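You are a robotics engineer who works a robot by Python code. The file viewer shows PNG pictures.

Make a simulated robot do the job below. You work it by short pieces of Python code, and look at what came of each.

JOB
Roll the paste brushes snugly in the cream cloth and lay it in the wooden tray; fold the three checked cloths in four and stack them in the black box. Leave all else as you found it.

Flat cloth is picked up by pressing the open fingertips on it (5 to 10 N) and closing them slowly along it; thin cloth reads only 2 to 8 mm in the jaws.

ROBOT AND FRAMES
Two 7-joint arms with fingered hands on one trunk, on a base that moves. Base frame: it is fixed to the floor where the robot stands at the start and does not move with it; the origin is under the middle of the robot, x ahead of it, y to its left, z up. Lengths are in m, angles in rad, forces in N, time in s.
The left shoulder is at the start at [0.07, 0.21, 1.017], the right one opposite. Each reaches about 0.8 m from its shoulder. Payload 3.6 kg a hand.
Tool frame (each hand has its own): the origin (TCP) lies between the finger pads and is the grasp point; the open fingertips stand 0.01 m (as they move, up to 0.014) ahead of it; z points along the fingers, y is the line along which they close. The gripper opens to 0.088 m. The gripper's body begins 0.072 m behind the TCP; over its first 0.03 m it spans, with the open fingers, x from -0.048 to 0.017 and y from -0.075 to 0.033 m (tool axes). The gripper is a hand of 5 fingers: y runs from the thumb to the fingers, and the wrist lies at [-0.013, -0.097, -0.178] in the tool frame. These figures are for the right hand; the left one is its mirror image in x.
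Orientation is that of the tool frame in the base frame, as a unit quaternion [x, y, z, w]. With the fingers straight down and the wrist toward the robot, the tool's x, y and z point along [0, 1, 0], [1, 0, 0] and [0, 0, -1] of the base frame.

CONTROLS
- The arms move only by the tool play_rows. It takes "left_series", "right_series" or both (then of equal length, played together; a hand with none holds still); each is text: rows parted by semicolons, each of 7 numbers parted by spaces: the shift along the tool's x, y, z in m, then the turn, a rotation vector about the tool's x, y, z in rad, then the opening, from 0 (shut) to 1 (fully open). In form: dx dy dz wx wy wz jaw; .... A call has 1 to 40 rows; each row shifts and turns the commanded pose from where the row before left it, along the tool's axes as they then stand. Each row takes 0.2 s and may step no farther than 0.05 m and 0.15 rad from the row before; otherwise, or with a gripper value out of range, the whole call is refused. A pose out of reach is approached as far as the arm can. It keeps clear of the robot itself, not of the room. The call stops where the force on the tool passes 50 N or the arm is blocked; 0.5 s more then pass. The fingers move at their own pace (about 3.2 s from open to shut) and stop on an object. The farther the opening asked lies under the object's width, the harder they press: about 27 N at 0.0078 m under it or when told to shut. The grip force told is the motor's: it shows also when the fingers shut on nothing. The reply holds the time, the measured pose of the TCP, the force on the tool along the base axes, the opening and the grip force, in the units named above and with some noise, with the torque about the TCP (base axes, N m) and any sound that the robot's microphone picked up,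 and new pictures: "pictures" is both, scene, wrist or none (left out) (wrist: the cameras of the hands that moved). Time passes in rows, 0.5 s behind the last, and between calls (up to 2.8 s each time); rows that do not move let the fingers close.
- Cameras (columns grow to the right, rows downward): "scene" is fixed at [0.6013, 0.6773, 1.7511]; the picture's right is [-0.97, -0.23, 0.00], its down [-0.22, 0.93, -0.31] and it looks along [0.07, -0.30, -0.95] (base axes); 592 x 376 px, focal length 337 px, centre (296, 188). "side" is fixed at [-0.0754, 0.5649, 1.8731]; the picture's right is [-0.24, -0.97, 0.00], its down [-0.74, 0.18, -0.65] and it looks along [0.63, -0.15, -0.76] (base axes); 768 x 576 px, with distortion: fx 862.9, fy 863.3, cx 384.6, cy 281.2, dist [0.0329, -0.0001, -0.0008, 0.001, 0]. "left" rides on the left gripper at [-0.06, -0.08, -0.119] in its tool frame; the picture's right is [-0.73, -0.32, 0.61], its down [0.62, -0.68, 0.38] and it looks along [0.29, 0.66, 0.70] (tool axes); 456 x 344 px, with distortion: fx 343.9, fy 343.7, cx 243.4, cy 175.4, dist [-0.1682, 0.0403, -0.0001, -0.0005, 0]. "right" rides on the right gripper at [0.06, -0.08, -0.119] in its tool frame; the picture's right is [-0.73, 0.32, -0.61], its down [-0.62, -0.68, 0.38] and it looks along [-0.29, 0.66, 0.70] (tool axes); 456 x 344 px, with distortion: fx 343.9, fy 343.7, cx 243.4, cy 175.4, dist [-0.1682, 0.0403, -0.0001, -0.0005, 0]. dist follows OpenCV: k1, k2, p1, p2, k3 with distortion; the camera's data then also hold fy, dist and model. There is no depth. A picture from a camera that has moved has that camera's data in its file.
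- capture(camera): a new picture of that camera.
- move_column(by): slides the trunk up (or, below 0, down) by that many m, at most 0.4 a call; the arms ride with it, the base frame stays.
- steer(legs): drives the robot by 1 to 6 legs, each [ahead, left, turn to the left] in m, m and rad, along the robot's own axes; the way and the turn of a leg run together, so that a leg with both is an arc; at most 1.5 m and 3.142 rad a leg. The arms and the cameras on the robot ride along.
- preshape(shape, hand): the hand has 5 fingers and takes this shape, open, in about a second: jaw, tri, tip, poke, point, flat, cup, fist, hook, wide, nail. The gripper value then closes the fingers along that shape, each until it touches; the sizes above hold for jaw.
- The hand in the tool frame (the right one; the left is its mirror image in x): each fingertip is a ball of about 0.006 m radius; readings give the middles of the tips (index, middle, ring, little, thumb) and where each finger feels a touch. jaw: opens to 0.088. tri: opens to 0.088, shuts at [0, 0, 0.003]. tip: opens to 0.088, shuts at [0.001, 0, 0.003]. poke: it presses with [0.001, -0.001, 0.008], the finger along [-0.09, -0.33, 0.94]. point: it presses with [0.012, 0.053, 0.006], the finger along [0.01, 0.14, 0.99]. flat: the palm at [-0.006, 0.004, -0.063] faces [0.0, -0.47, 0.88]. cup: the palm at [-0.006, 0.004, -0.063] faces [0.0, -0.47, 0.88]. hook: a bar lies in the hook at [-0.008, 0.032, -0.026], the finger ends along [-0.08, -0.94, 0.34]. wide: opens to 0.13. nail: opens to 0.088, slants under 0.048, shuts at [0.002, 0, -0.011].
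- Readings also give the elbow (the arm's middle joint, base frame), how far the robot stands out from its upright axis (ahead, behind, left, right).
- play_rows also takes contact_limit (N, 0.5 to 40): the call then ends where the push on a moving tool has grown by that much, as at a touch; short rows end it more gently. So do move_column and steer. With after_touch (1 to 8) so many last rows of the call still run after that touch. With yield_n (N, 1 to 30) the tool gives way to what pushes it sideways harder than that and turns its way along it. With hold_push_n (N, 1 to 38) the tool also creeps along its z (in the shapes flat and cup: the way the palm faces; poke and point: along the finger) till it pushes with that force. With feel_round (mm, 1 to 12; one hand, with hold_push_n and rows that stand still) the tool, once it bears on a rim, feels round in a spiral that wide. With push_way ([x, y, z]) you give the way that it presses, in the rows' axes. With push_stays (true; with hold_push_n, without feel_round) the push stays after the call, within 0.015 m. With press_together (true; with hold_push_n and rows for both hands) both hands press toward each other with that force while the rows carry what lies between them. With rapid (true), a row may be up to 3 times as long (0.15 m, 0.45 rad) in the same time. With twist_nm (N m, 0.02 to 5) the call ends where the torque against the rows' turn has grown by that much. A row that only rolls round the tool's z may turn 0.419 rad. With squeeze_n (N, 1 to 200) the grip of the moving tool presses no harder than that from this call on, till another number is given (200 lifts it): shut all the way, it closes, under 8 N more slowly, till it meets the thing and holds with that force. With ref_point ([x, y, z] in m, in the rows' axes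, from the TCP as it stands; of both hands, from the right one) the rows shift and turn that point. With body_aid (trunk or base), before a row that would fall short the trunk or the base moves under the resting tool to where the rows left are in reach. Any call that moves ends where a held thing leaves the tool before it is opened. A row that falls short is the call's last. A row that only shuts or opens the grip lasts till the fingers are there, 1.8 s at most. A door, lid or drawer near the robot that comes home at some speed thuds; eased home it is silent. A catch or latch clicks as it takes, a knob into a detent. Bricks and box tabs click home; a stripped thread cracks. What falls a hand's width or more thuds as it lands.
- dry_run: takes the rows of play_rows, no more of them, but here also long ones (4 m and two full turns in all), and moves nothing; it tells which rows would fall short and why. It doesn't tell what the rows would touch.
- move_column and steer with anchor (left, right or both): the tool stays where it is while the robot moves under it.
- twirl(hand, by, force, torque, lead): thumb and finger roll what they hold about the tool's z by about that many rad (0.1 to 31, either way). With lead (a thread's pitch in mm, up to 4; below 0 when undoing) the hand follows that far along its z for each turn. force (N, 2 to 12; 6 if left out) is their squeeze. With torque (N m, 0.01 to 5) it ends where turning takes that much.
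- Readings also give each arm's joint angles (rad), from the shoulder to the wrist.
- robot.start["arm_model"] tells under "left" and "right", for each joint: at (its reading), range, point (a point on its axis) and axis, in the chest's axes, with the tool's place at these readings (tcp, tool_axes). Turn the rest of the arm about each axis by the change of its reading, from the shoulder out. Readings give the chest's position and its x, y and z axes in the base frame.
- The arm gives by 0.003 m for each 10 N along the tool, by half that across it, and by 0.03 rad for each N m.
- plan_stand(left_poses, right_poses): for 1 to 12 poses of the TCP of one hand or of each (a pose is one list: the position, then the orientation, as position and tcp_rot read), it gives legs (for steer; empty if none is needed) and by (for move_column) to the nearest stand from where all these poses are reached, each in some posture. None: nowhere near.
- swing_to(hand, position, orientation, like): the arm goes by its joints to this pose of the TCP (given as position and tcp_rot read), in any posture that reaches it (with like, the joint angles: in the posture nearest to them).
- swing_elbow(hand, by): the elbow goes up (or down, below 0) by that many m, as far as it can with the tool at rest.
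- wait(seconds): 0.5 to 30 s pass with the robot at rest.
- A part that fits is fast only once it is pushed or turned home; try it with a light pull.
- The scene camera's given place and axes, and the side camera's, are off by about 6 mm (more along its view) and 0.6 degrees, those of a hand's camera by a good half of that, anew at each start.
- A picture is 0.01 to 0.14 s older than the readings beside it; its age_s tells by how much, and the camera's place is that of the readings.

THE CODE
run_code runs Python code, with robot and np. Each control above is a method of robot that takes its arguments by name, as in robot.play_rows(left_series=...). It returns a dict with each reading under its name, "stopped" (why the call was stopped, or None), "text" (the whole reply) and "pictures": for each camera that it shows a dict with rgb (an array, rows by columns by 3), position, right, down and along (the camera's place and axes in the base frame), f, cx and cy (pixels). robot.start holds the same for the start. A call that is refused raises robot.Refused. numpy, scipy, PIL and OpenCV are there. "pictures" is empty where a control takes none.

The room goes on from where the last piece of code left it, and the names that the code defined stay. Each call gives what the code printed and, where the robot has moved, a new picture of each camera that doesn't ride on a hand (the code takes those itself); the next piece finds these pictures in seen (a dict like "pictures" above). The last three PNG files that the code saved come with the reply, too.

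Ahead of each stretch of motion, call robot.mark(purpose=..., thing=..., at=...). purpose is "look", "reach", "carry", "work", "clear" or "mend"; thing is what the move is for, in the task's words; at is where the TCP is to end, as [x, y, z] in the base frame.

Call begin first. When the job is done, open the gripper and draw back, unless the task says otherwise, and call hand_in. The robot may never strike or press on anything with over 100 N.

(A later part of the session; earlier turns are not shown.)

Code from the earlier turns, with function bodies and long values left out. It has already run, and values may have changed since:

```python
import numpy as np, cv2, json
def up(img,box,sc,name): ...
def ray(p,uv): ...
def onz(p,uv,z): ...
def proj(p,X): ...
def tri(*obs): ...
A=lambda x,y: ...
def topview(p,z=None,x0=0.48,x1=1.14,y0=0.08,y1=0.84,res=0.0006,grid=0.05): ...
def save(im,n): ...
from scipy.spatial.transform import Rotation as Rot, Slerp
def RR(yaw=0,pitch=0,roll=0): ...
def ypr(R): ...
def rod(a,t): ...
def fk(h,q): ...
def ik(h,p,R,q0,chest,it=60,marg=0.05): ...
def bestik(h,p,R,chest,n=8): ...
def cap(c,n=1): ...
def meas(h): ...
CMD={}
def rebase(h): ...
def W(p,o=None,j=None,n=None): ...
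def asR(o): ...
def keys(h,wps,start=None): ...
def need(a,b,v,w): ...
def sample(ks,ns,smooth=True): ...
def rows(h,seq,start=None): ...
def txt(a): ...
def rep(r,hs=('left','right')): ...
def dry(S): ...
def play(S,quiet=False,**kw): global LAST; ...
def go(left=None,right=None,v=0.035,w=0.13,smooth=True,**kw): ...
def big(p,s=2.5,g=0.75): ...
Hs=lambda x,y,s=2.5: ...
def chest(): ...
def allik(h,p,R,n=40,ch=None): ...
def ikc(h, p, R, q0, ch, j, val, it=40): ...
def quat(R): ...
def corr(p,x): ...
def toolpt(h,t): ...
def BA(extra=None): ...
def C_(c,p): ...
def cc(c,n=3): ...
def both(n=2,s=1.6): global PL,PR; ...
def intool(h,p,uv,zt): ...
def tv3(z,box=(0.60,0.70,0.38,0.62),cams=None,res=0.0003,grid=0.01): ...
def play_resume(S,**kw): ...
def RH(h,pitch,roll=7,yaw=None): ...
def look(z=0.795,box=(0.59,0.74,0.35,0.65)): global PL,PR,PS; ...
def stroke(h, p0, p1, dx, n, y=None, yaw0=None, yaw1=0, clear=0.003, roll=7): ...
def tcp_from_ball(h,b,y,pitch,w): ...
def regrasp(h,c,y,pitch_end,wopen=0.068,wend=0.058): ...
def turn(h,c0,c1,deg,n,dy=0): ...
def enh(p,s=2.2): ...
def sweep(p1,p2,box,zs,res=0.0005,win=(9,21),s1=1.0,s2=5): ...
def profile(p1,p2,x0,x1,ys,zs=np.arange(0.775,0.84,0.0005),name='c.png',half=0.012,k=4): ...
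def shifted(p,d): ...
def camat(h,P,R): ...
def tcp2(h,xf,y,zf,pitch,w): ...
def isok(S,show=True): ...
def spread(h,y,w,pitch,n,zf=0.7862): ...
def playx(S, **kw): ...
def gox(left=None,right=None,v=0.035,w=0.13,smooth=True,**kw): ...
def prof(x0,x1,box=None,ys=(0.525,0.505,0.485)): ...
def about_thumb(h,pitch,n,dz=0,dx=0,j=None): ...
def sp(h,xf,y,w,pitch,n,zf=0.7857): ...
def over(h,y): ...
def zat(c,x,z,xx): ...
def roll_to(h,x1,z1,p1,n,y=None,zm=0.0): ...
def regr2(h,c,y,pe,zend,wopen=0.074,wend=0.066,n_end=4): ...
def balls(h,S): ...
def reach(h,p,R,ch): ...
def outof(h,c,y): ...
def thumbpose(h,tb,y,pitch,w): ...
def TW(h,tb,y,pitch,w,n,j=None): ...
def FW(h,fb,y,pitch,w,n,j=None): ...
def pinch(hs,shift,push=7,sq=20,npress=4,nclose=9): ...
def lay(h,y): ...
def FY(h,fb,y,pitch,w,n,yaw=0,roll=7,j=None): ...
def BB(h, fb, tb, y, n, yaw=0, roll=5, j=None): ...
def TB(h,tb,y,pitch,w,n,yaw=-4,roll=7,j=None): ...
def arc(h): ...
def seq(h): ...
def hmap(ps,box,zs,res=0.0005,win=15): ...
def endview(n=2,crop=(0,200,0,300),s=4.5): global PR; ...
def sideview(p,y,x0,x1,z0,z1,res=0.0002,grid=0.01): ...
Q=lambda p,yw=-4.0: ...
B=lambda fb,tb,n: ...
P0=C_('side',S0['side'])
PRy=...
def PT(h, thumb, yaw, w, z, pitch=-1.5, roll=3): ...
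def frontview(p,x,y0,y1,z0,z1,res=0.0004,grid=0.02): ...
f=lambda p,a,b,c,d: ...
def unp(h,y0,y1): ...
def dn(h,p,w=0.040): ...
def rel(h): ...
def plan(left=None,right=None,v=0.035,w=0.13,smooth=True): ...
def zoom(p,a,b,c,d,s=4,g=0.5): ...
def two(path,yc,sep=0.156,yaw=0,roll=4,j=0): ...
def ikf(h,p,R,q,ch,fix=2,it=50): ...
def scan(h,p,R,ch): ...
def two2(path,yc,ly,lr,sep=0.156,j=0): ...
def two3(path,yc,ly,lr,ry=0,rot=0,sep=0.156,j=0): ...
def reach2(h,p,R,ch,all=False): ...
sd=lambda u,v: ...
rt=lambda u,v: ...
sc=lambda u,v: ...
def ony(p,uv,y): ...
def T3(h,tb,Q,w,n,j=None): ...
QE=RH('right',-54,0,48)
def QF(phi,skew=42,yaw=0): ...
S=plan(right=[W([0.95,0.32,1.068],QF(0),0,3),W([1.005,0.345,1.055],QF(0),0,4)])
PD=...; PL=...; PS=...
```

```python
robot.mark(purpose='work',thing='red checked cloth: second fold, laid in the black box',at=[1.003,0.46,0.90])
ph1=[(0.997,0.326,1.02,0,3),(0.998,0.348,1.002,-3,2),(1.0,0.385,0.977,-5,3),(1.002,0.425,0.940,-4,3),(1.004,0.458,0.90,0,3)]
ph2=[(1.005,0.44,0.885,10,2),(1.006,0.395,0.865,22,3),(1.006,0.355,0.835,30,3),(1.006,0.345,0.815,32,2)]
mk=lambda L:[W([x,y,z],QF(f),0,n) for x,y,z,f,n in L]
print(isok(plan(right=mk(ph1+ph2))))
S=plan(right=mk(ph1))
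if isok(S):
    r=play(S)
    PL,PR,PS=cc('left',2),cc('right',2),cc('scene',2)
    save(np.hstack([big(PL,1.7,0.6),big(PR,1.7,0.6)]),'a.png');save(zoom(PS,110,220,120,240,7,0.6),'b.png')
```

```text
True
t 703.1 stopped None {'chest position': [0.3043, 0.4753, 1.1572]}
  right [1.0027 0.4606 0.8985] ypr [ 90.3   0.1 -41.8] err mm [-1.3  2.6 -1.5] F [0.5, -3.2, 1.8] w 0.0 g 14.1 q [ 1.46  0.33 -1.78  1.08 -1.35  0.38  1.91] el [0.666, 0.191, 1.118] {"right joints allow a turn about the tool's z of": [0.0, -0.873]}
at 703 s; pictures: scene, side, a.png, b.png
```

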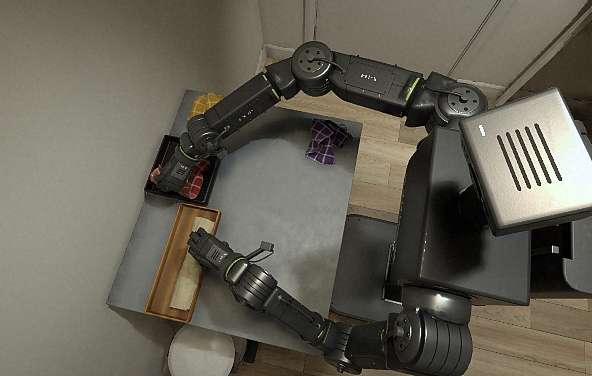

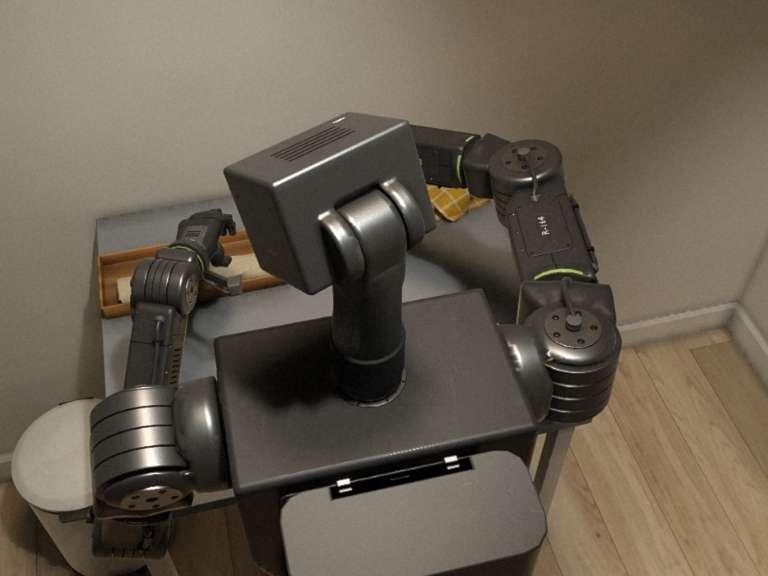

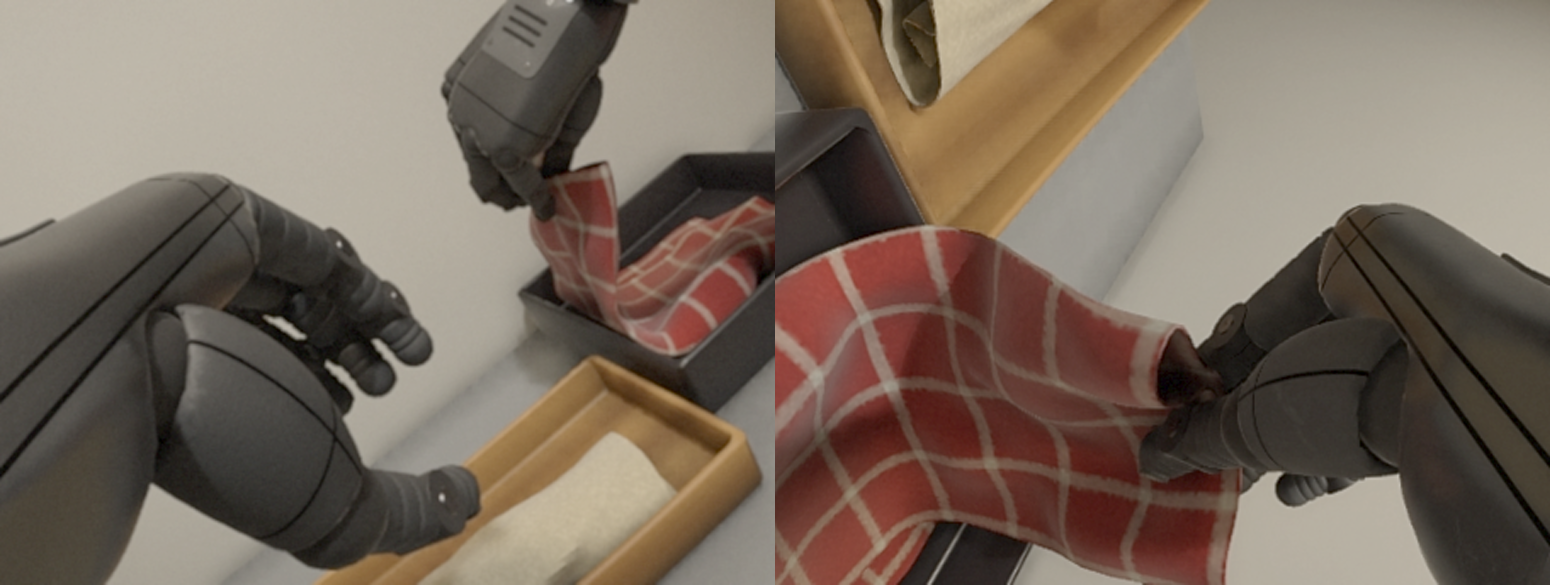

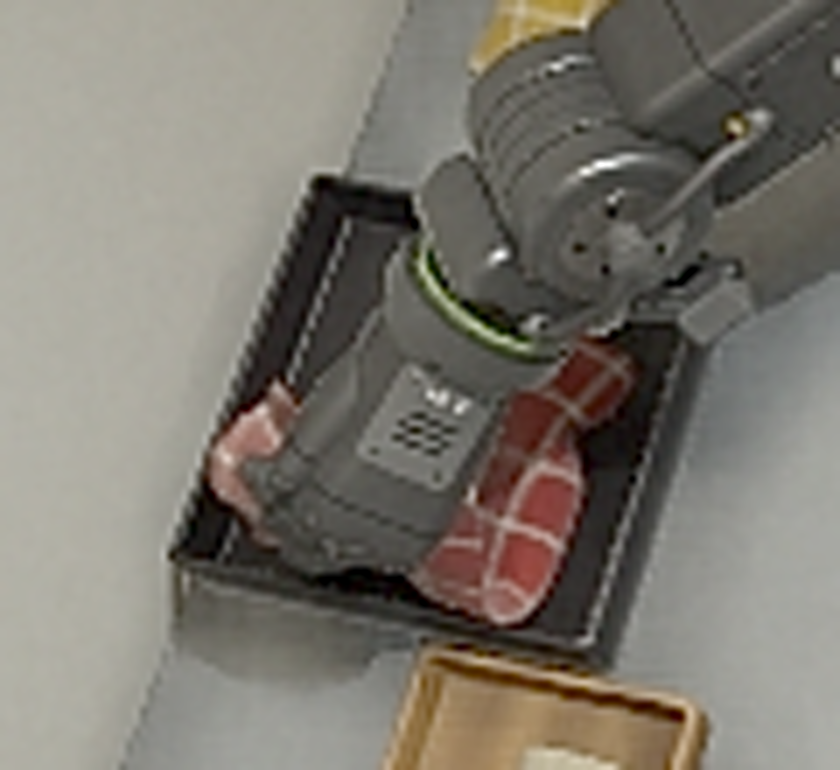

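```python
PL,PR,PS=cc('left',5),cc('right',4),cc('scene',5)
save(zoom(PL,70,240,280,456,6,0.55),'a.png');save(big(PR,2.5,0.55),'b.png')
save(np.hstack([topview(p,0.795,0.88,1.14,0.26,0.52,0.0005,0.02) for p in (PL,PR,PS)]),'c.png')
```

```text
at 703 s; pictures: a.png, b.png, c.png
```

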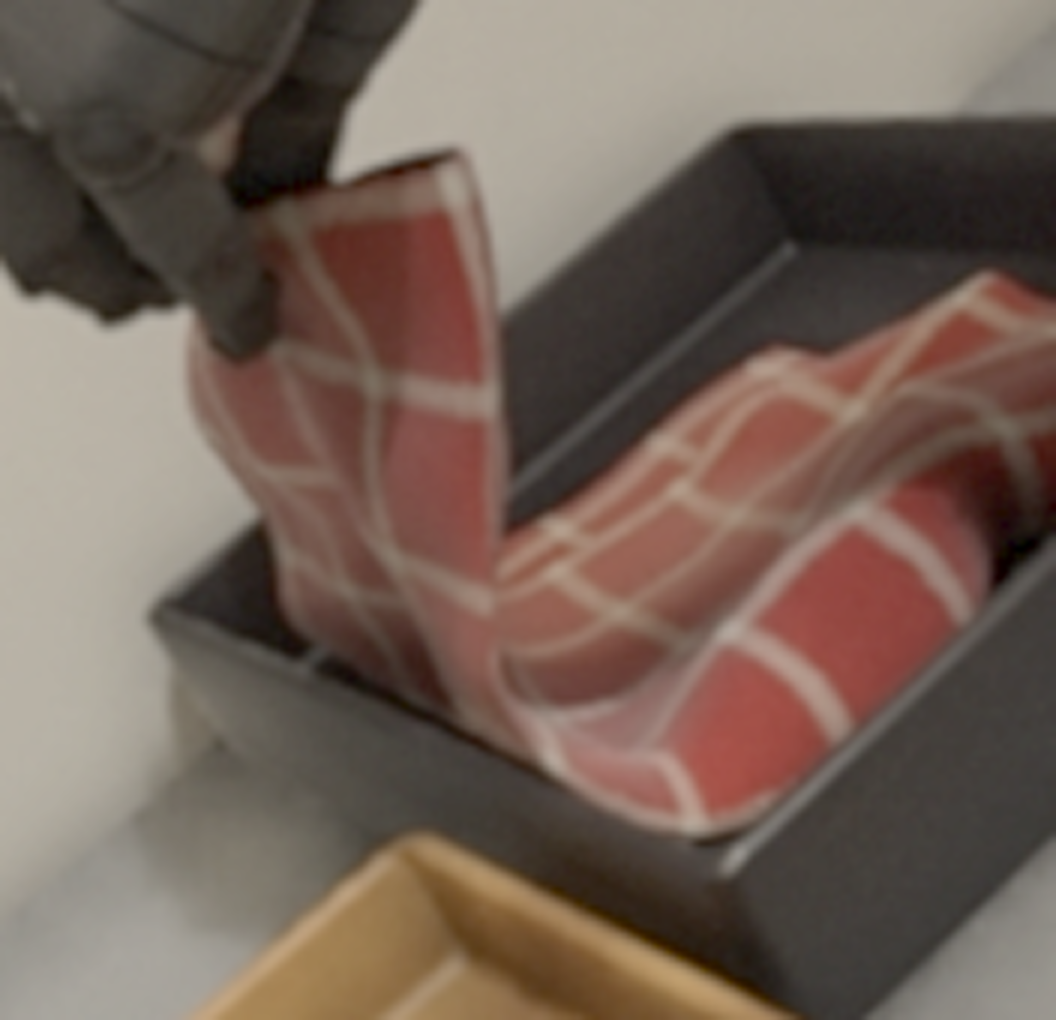

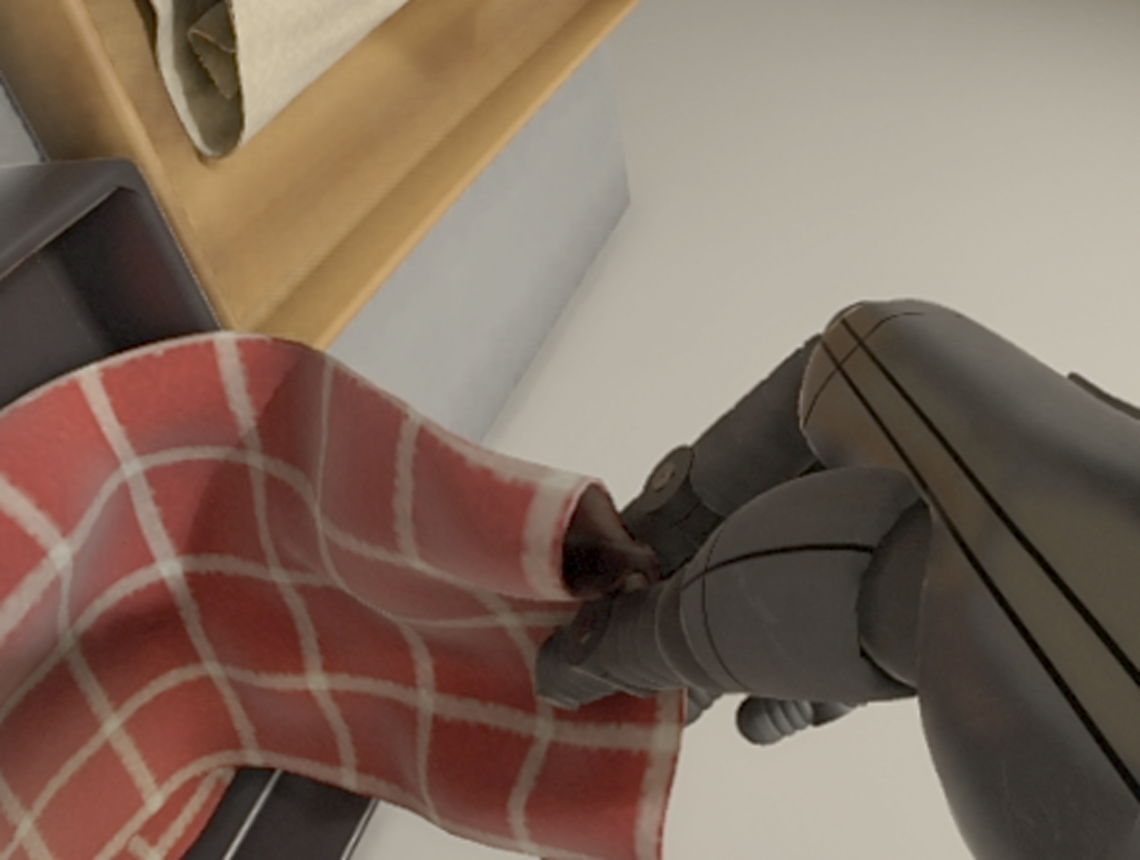

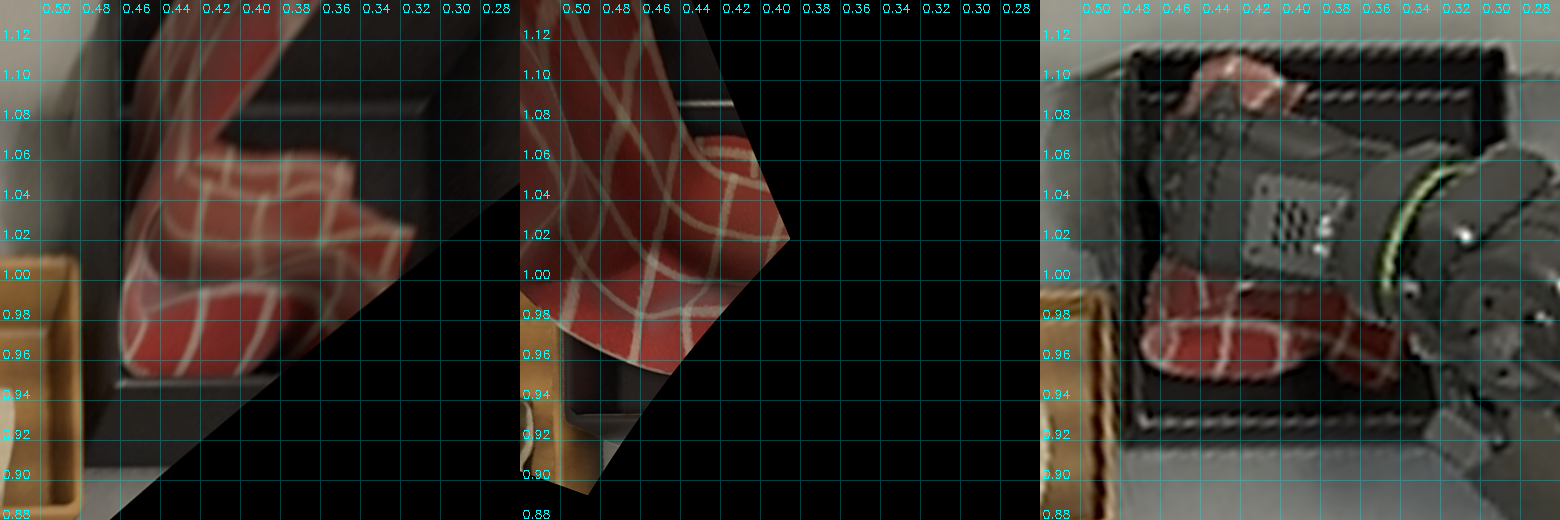

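```python
ph2=[(1.005,0.44,0.893,8,2),(1.006,0.395,0.878,20,3),(1.006,0.358,0.848,28,3),(1.006,0.348,0.832,30,2)]
S=plan(right=mk(ph2))
if isok(S):
    r=play(S)
    PL,PR,PS=cc('left',3),cc('right',3),cc('scene',3)
    save(zoom(PL,40,240,280,456,5,0.55),'a.png');save(big(PR,2.5,0.55),'b.png');save(zoom(PS,110,220,120,240,7,0.6),'c.png')
```

```text
t 706.2 stopped None {'chest position': [0.3041, 0.4749, 1.1572]}
  right [1.0055 0.35   0.8303] ypr [ 90.7 -29.9 -42.2] err mm [-0.5  2.  -1.7] F [0.0, -1.4, 1.8] w 0.0 g 14.5 q [ 0.94  0.36 -0.92  0.63 -0.71  0.83  0.78] el [0.617, 0.176, 0.997] {"right joints allow a turn about the tool's z of": [2.094, -0.349]}
at 706 s; pictures: scene, side, a.png, b.png, c.png
```

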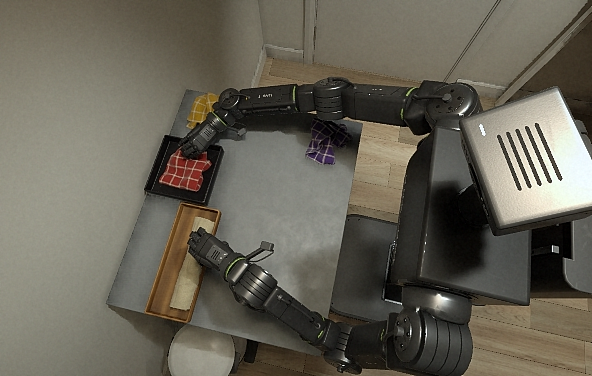

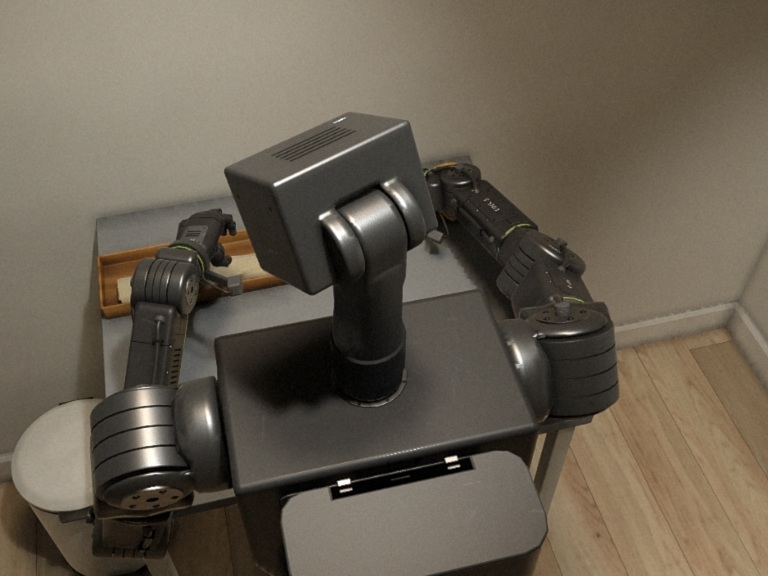

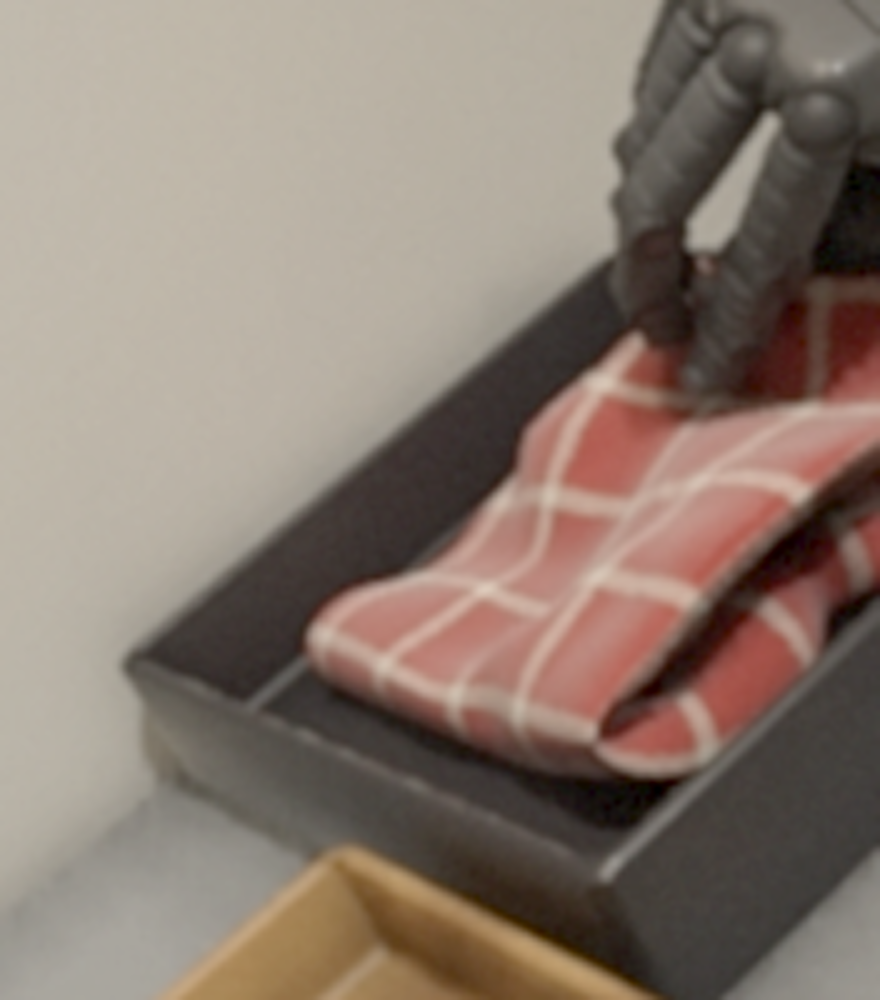

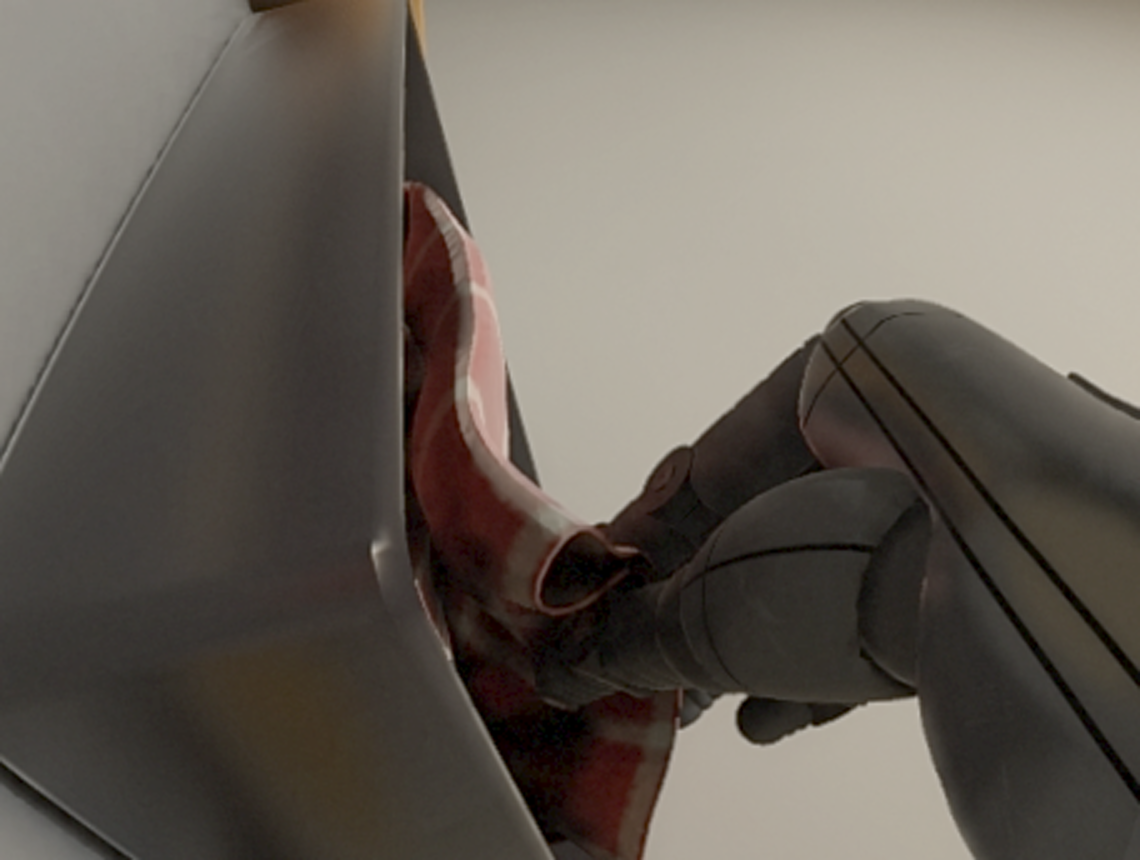

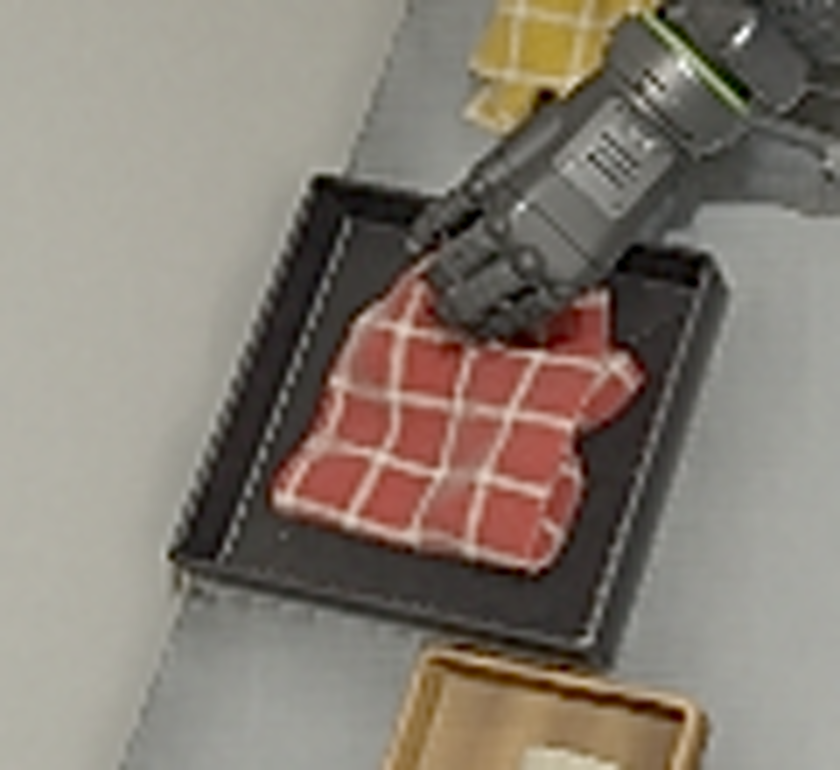

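```python
save(np.hstack([topview(p,0.805,0.88,1.14,0.26,0.52,0.0004,0.02) for p in (PL,PS)]),'a.png')
for p,Q in [([1.012,0.425,0.80],RH('left',0,5,0)),([1.012,0.425,0.80],RH('left',-3,15,-10)),([1.012,0.425,0.80],RH('left',-10,10,-10)),([1.04,0.425,0.80],RH('left',-25,8,-15)),([1.04,0.425,0.80],RH('left',-35,8,-15)),([0.985,0.425,0.80],RH('left',-25,8,-15))]:
    print(p,ypr(Q).round(),[reach2('left',p,Q,ch) for ch in (1.157,1.10)])
```

```text
[1.012, 0.425, 0.8] [ 0.  0. -5.] ['X', 'X']
[1.012, 0.425, 0.8] [-10.  -3. -15.] ['X', '0.35/q4=0.5/q6=-0.6']
[1.012, 0.425, 0.8] [-10. -10. -10.] ['0.30/q4=0.5/q6=-0.4', '0.42/q4=0.7/q6=-0.6']
[1.04, 0.425, 0.8] [-15. -25.  -8.] ['X', '0.42/q4=0.7/q6=-0.3']
[1.04, 0.425, 0.8] [-15. -35.  -8.] ['0.28/q4=0.4/q6=+0.2', '0.47/q4=0.8/q6=-0.4']
[0.985, 0.425, 0.8] [-15. -25.  -8.] ['0.54/q4=1.0/q6=-0.5', '0.62/q4=1.2/q6=-0.6']
at 706 s; pictures: a.png
```

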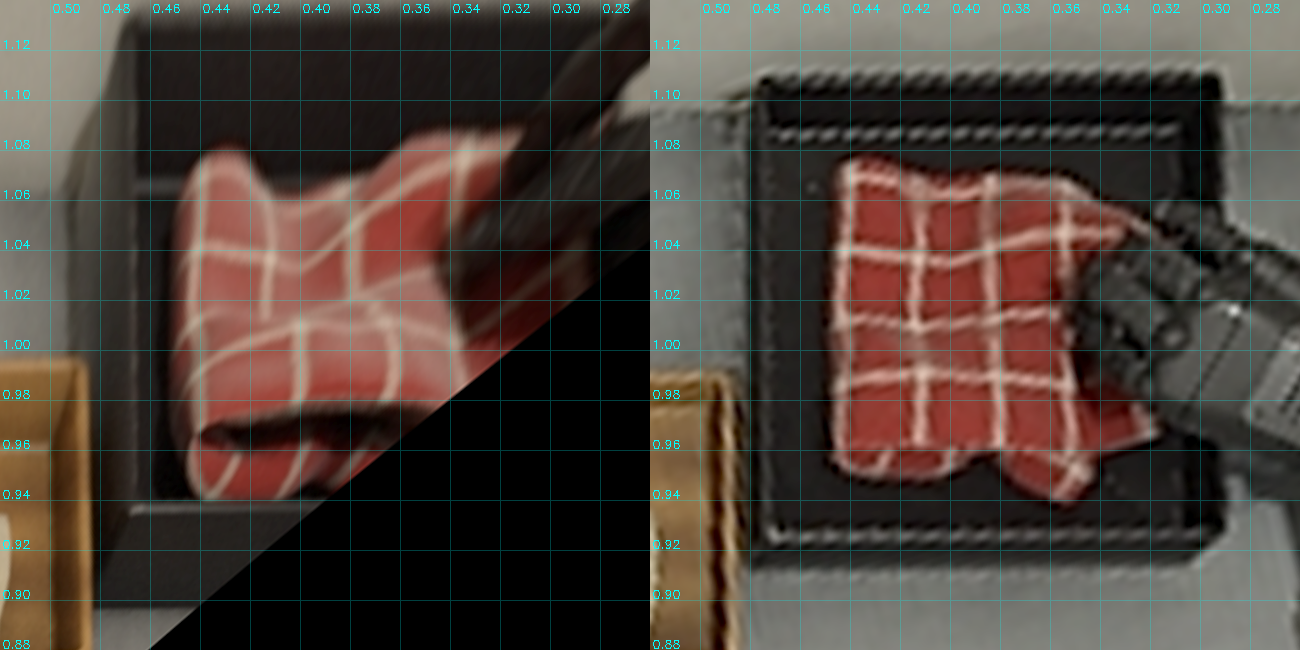

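```python
robot.mark(purpose='work',thing='red checked cloth: press the fold flat',at=[1.002,0.434,0.805])
QP=RH('left',-7,11,-14)
S=plan(left=[W([0.93,0.51,0.91],RH('left',-18,11,-14),0.5,4),W([0.995,0.445,0.865],QP,0.57,4),W([1.002,0.436,0.815],QP,0.57,4)],
       right=[W([1.006,0.354,0.828],QF(30),0,4),W([1.006,0.360,0.824],QF(30),0,4),W([1.006,0.360,0.822],QF(30),0,4)])
if isok(S):
    r=play(S)
    r=play({'left':[(CMD['left'][0],CMD['left'][1],0.57)]*6},hold_push_n=6)
    PL,PR,PS=cc('left',2),cc('right',2),cc('scene',3)
    save(np.hstack([big(PL,1.7,0.6),big(PR,1.7,0.6)]),'a.png');save(zoom(PS,110,220,120,240,7,0.6),'c.png')
```

```text
t 709.8 stopped None {'chest position': [0.3051, 0.4742, 1.1574]}
  left [1.0032 0.4371 0.8136] ypr [-14.1  -6.9 -11. ] err mm [ 1.2  1.1 -1.4] F [0.7, -0.1, -0.4] w 0.0489 g 0.0 q [ 1.04 -0.03 -0.95  0.68  0.64 -0.72  0.44] el [0.644, 0.651, 1.016] {"left joints allow a turn about the tool's z of": [0.175, -0.698]}
  right [1.0053 0.3624 0.8208] ypr [ 90.6 -29.9 -42.1] err mm [-0.7  2.4 -1.2] F [0.4, -1.4, 2.1] w 0.0 g 13.4 q [ 0.93  0.33 -0.91  0.61 -0.71  0.81  0.75] el [0.618, 0.186, 0.994] {"right joints allow a turn about the tool's z of": [1.92, -0.349]}
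t 711.7 stopped None {'chest position': [0.3042, 0.4745, 1.1574]}
  left [1.0042 0.4337 0.8029] ypr [-14.1  -6.8 -10.9] err mm [  2.2  -2.3 -12.1] F [0.5, 1.1, 4.8] w 0.0517 g 0.1 q [ 1.04 -0.07 -0.94  0.59  0.66 -0.67  0.4 ] el [0.644, 0.638, 1.02] {'left_mean force': [0.51, 0.33, 1.32], "left joints allow a turn about the tool's z of": [0.175, -0.524]}
at 712 s; pictures: scene, side, a.png, c.png
```

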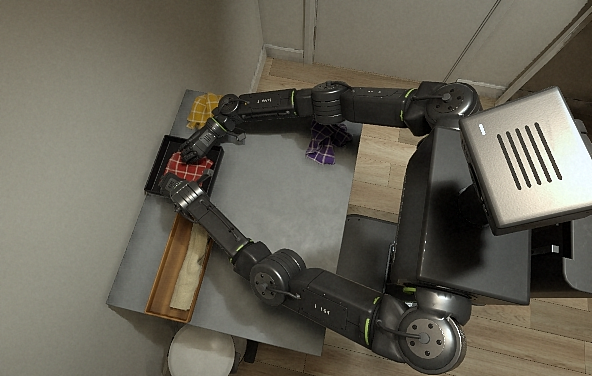

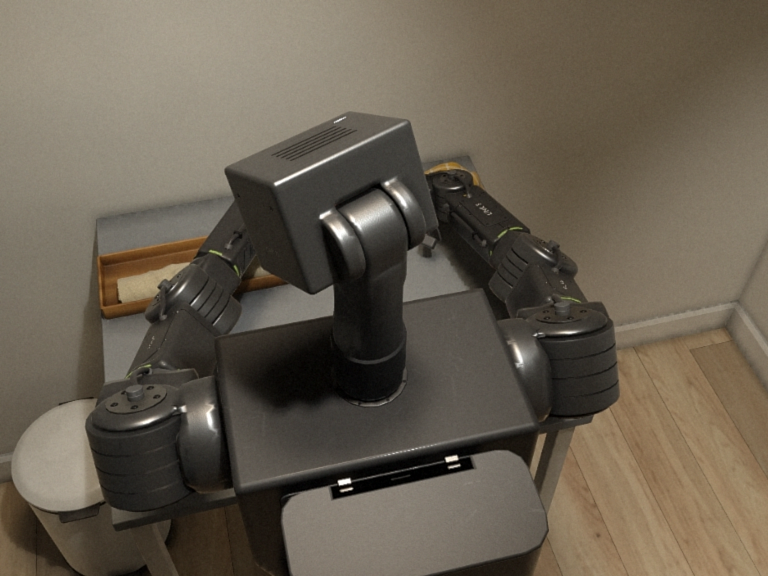

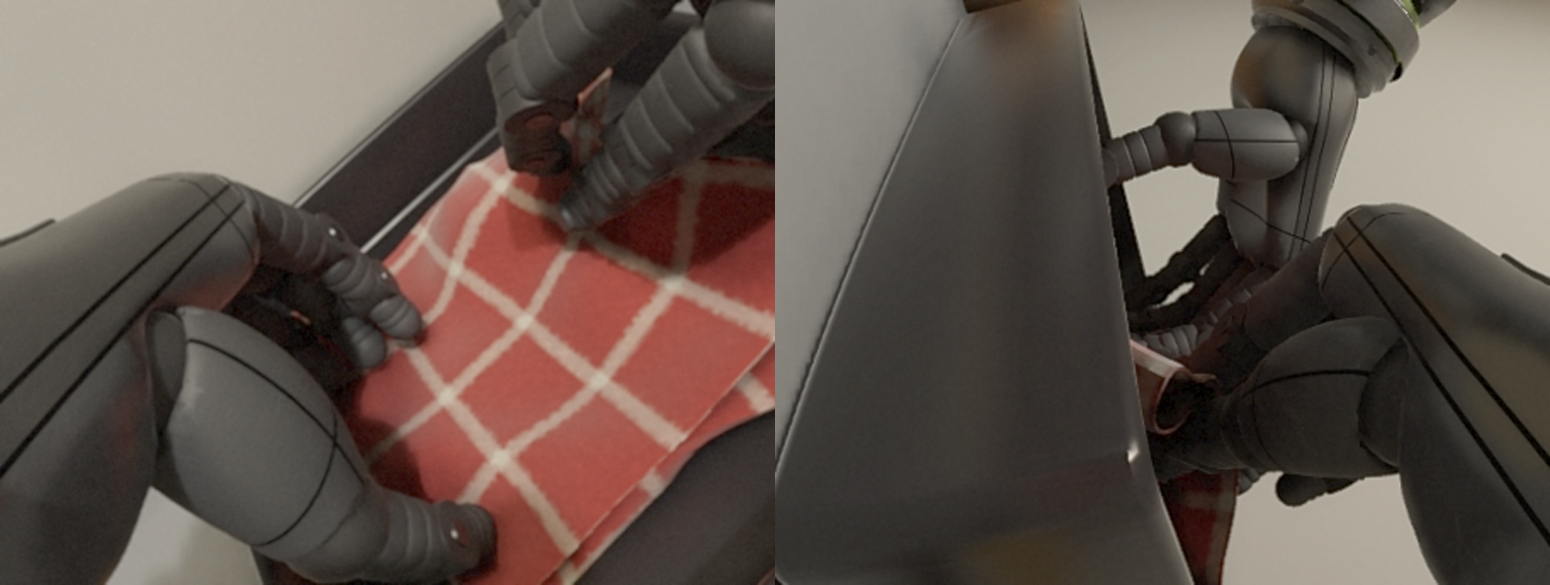

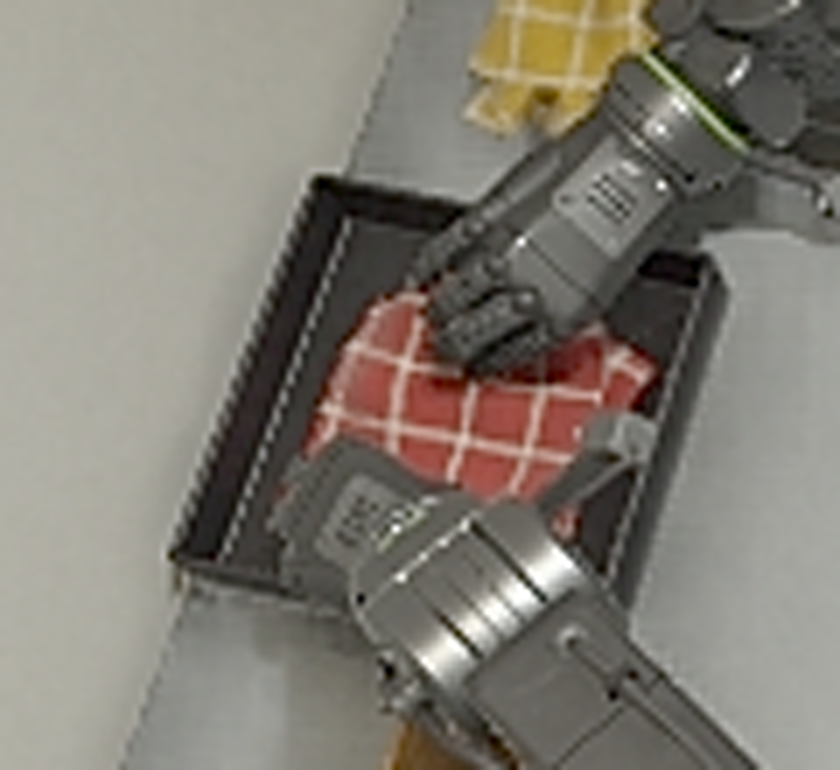

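```python
robot.mark(purpose='clear',thing='red checked cloth: let go in the black box',at=[0.93,0.28,0.92])
pr,Rr=CMD['right'];pl,Rl=CMD['left']
S=plan(right=[W(pr+[0,0,0.004],Rr,0.25,5),W(pr+[-0.006,-0.026,0.016],Rr,0.3,4),W(pr+[-0.03,-0.055,0.06],QF(24),0.33,3),W([0.92,0.27,0.93],QF(15),0.35,3)])
if isok(S):
    r=playx(S)
    PL=cc('left',2);save(big(PL,2,0.6),'a.png')
    S=plan(left=[W(pl+[-0.001,0.001,0.02],Rl,0.57,2),W([0.97,0.46,0.875],RH('left',-12,11,-14),0.5,3),W([0.88,0.54,0.93],RH('left',-22,8,-14),0.4,4)])
    if isok(S):r=playx(S)
    PL,PR,PS=cc('left',2),cc('right',2),cc('scene',3)
    save(np.hstack([big(PL,1.7,0.6),big(PR,1.7,0.6)]),'b.png');save(zoom(PS,110,220,120,240,7,0.6),'c.png')
```

```text
t 717.0 stopped None {'chest position': [0.3039, 0.4736, 1.1574]}
  right [0.9194 0.2717 0.9287] ypr [ 90.5 -15.  -42.2] err mm [-0.6  1.7 -1.3] F [0.2, -1.8, 1.6] w 0.0294 g 0.1 q [ 1.07  0.98 -1.22  1.54 -1.    0.54  1.4 ] el [0.542, 0.023, 1.074] {"right joints allow a turn about the tool's z of": [2.269, -4.014]}
t 719.5 stopped None {'chest position': [0.3043, 0.4743, 1.1576]}
  left [0.8789 0.5403 0.927 ] ypr [-13.9 -21.8  -8.2] err mm [-1.1  0.3 -3. ] F [2.0, -0.1, -1.1] w 0.0355 g 0.2 q [ 0.77  0.63 -0.92  1.95  0.36 -1.04  0.9 ] el [0.568, 0.845, 0.983] {"left joints allow a turn about the tool's z of": [3.491, -0.524]}
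at 719 s; pictures: scene, side, a.png, b.png, c.png
```

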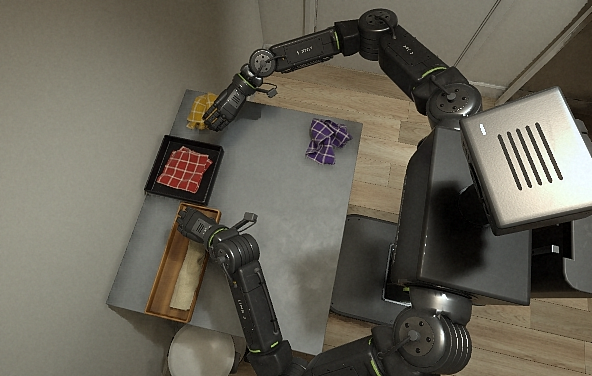

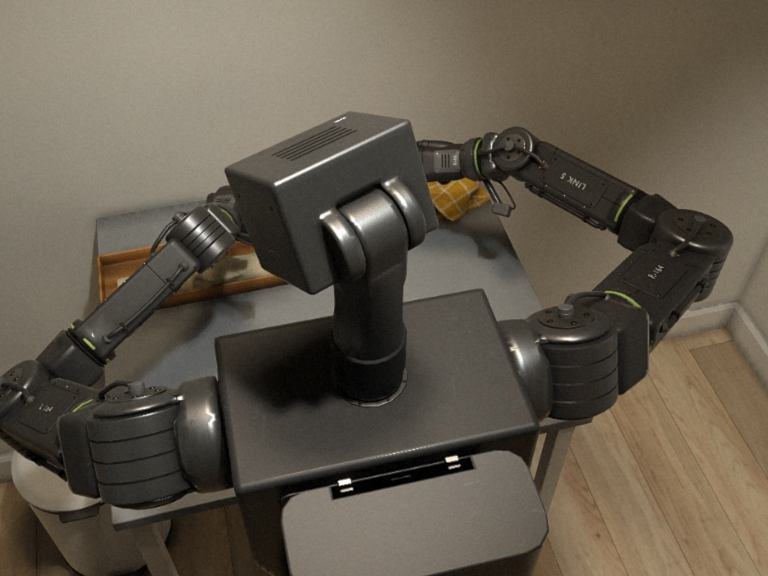

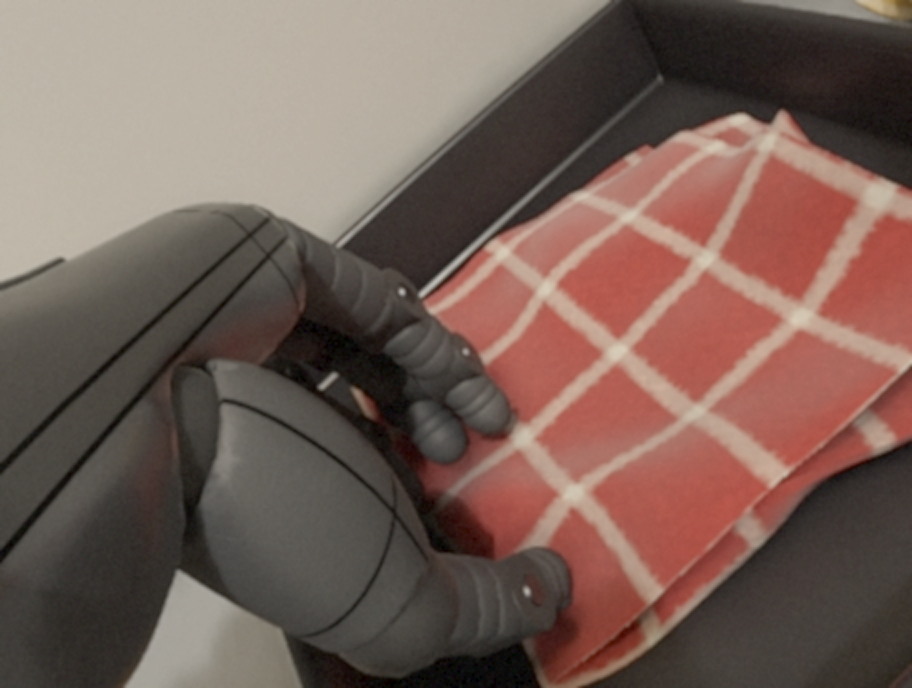

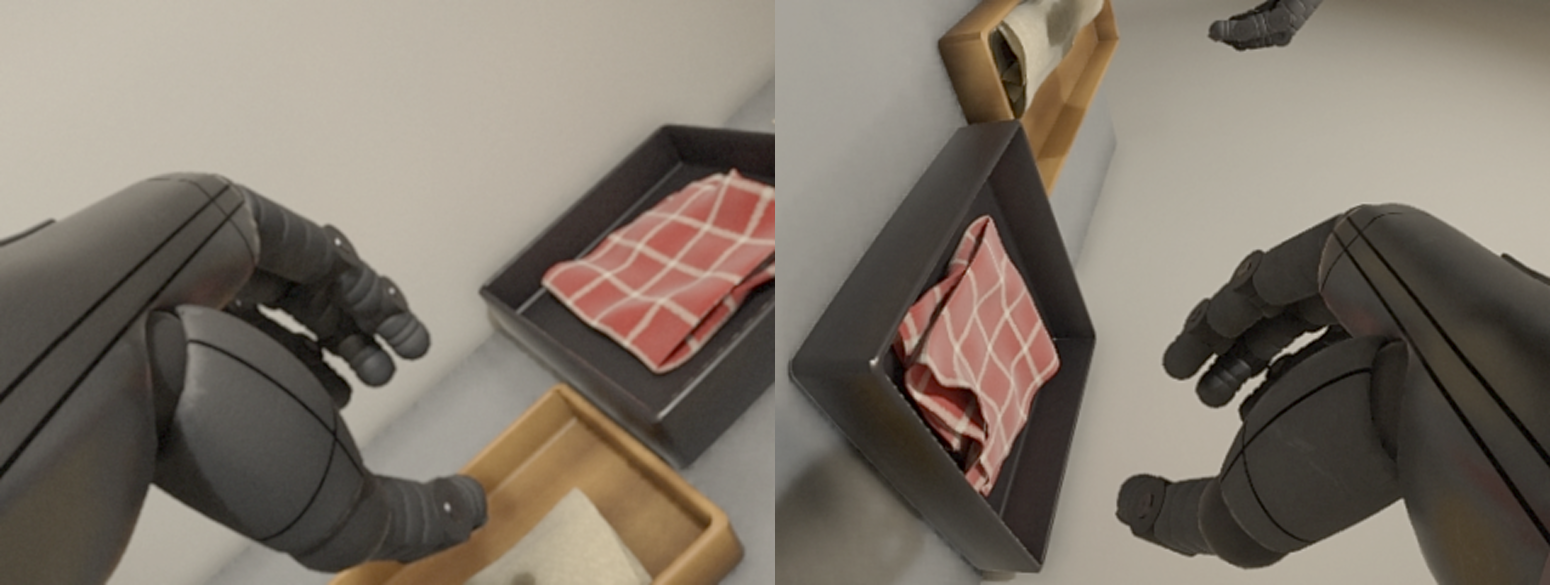

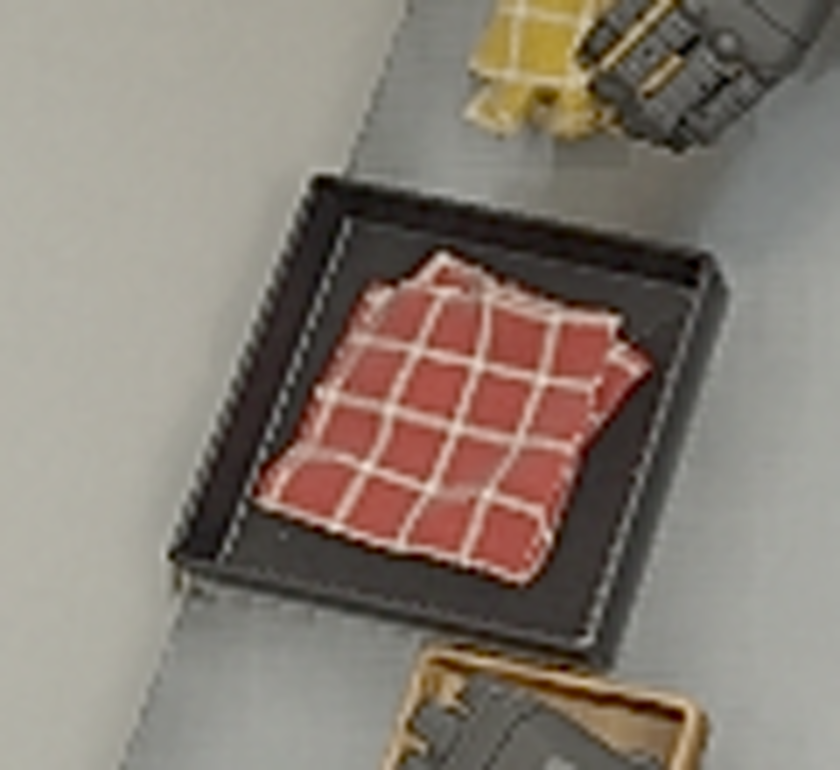

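```python
PL,PR,PS,PD=cc('left',4),cc('right',4),cc('scene',8),cc('side',3)
save(np.hstack([topview(PS,0.80,0.90,1.12,0.28,0.50,0.0003,0.02),cv2.resize(np.rot90(zoom(PR,110,310,50,200,5,0.55)),(977,734))]),'a.png')
save(np.hstack([zoom(P0,150,235,395,500,8,0.7),zoom(robot.start['pictures']['scene'],85,138,180,235,12.83,0.7)[:680]]),'b.png')
save(big(PRy,2.5,0.7),'c.png')
```

```text
at 719 s; pictures: a.png, b.png, c.png
```

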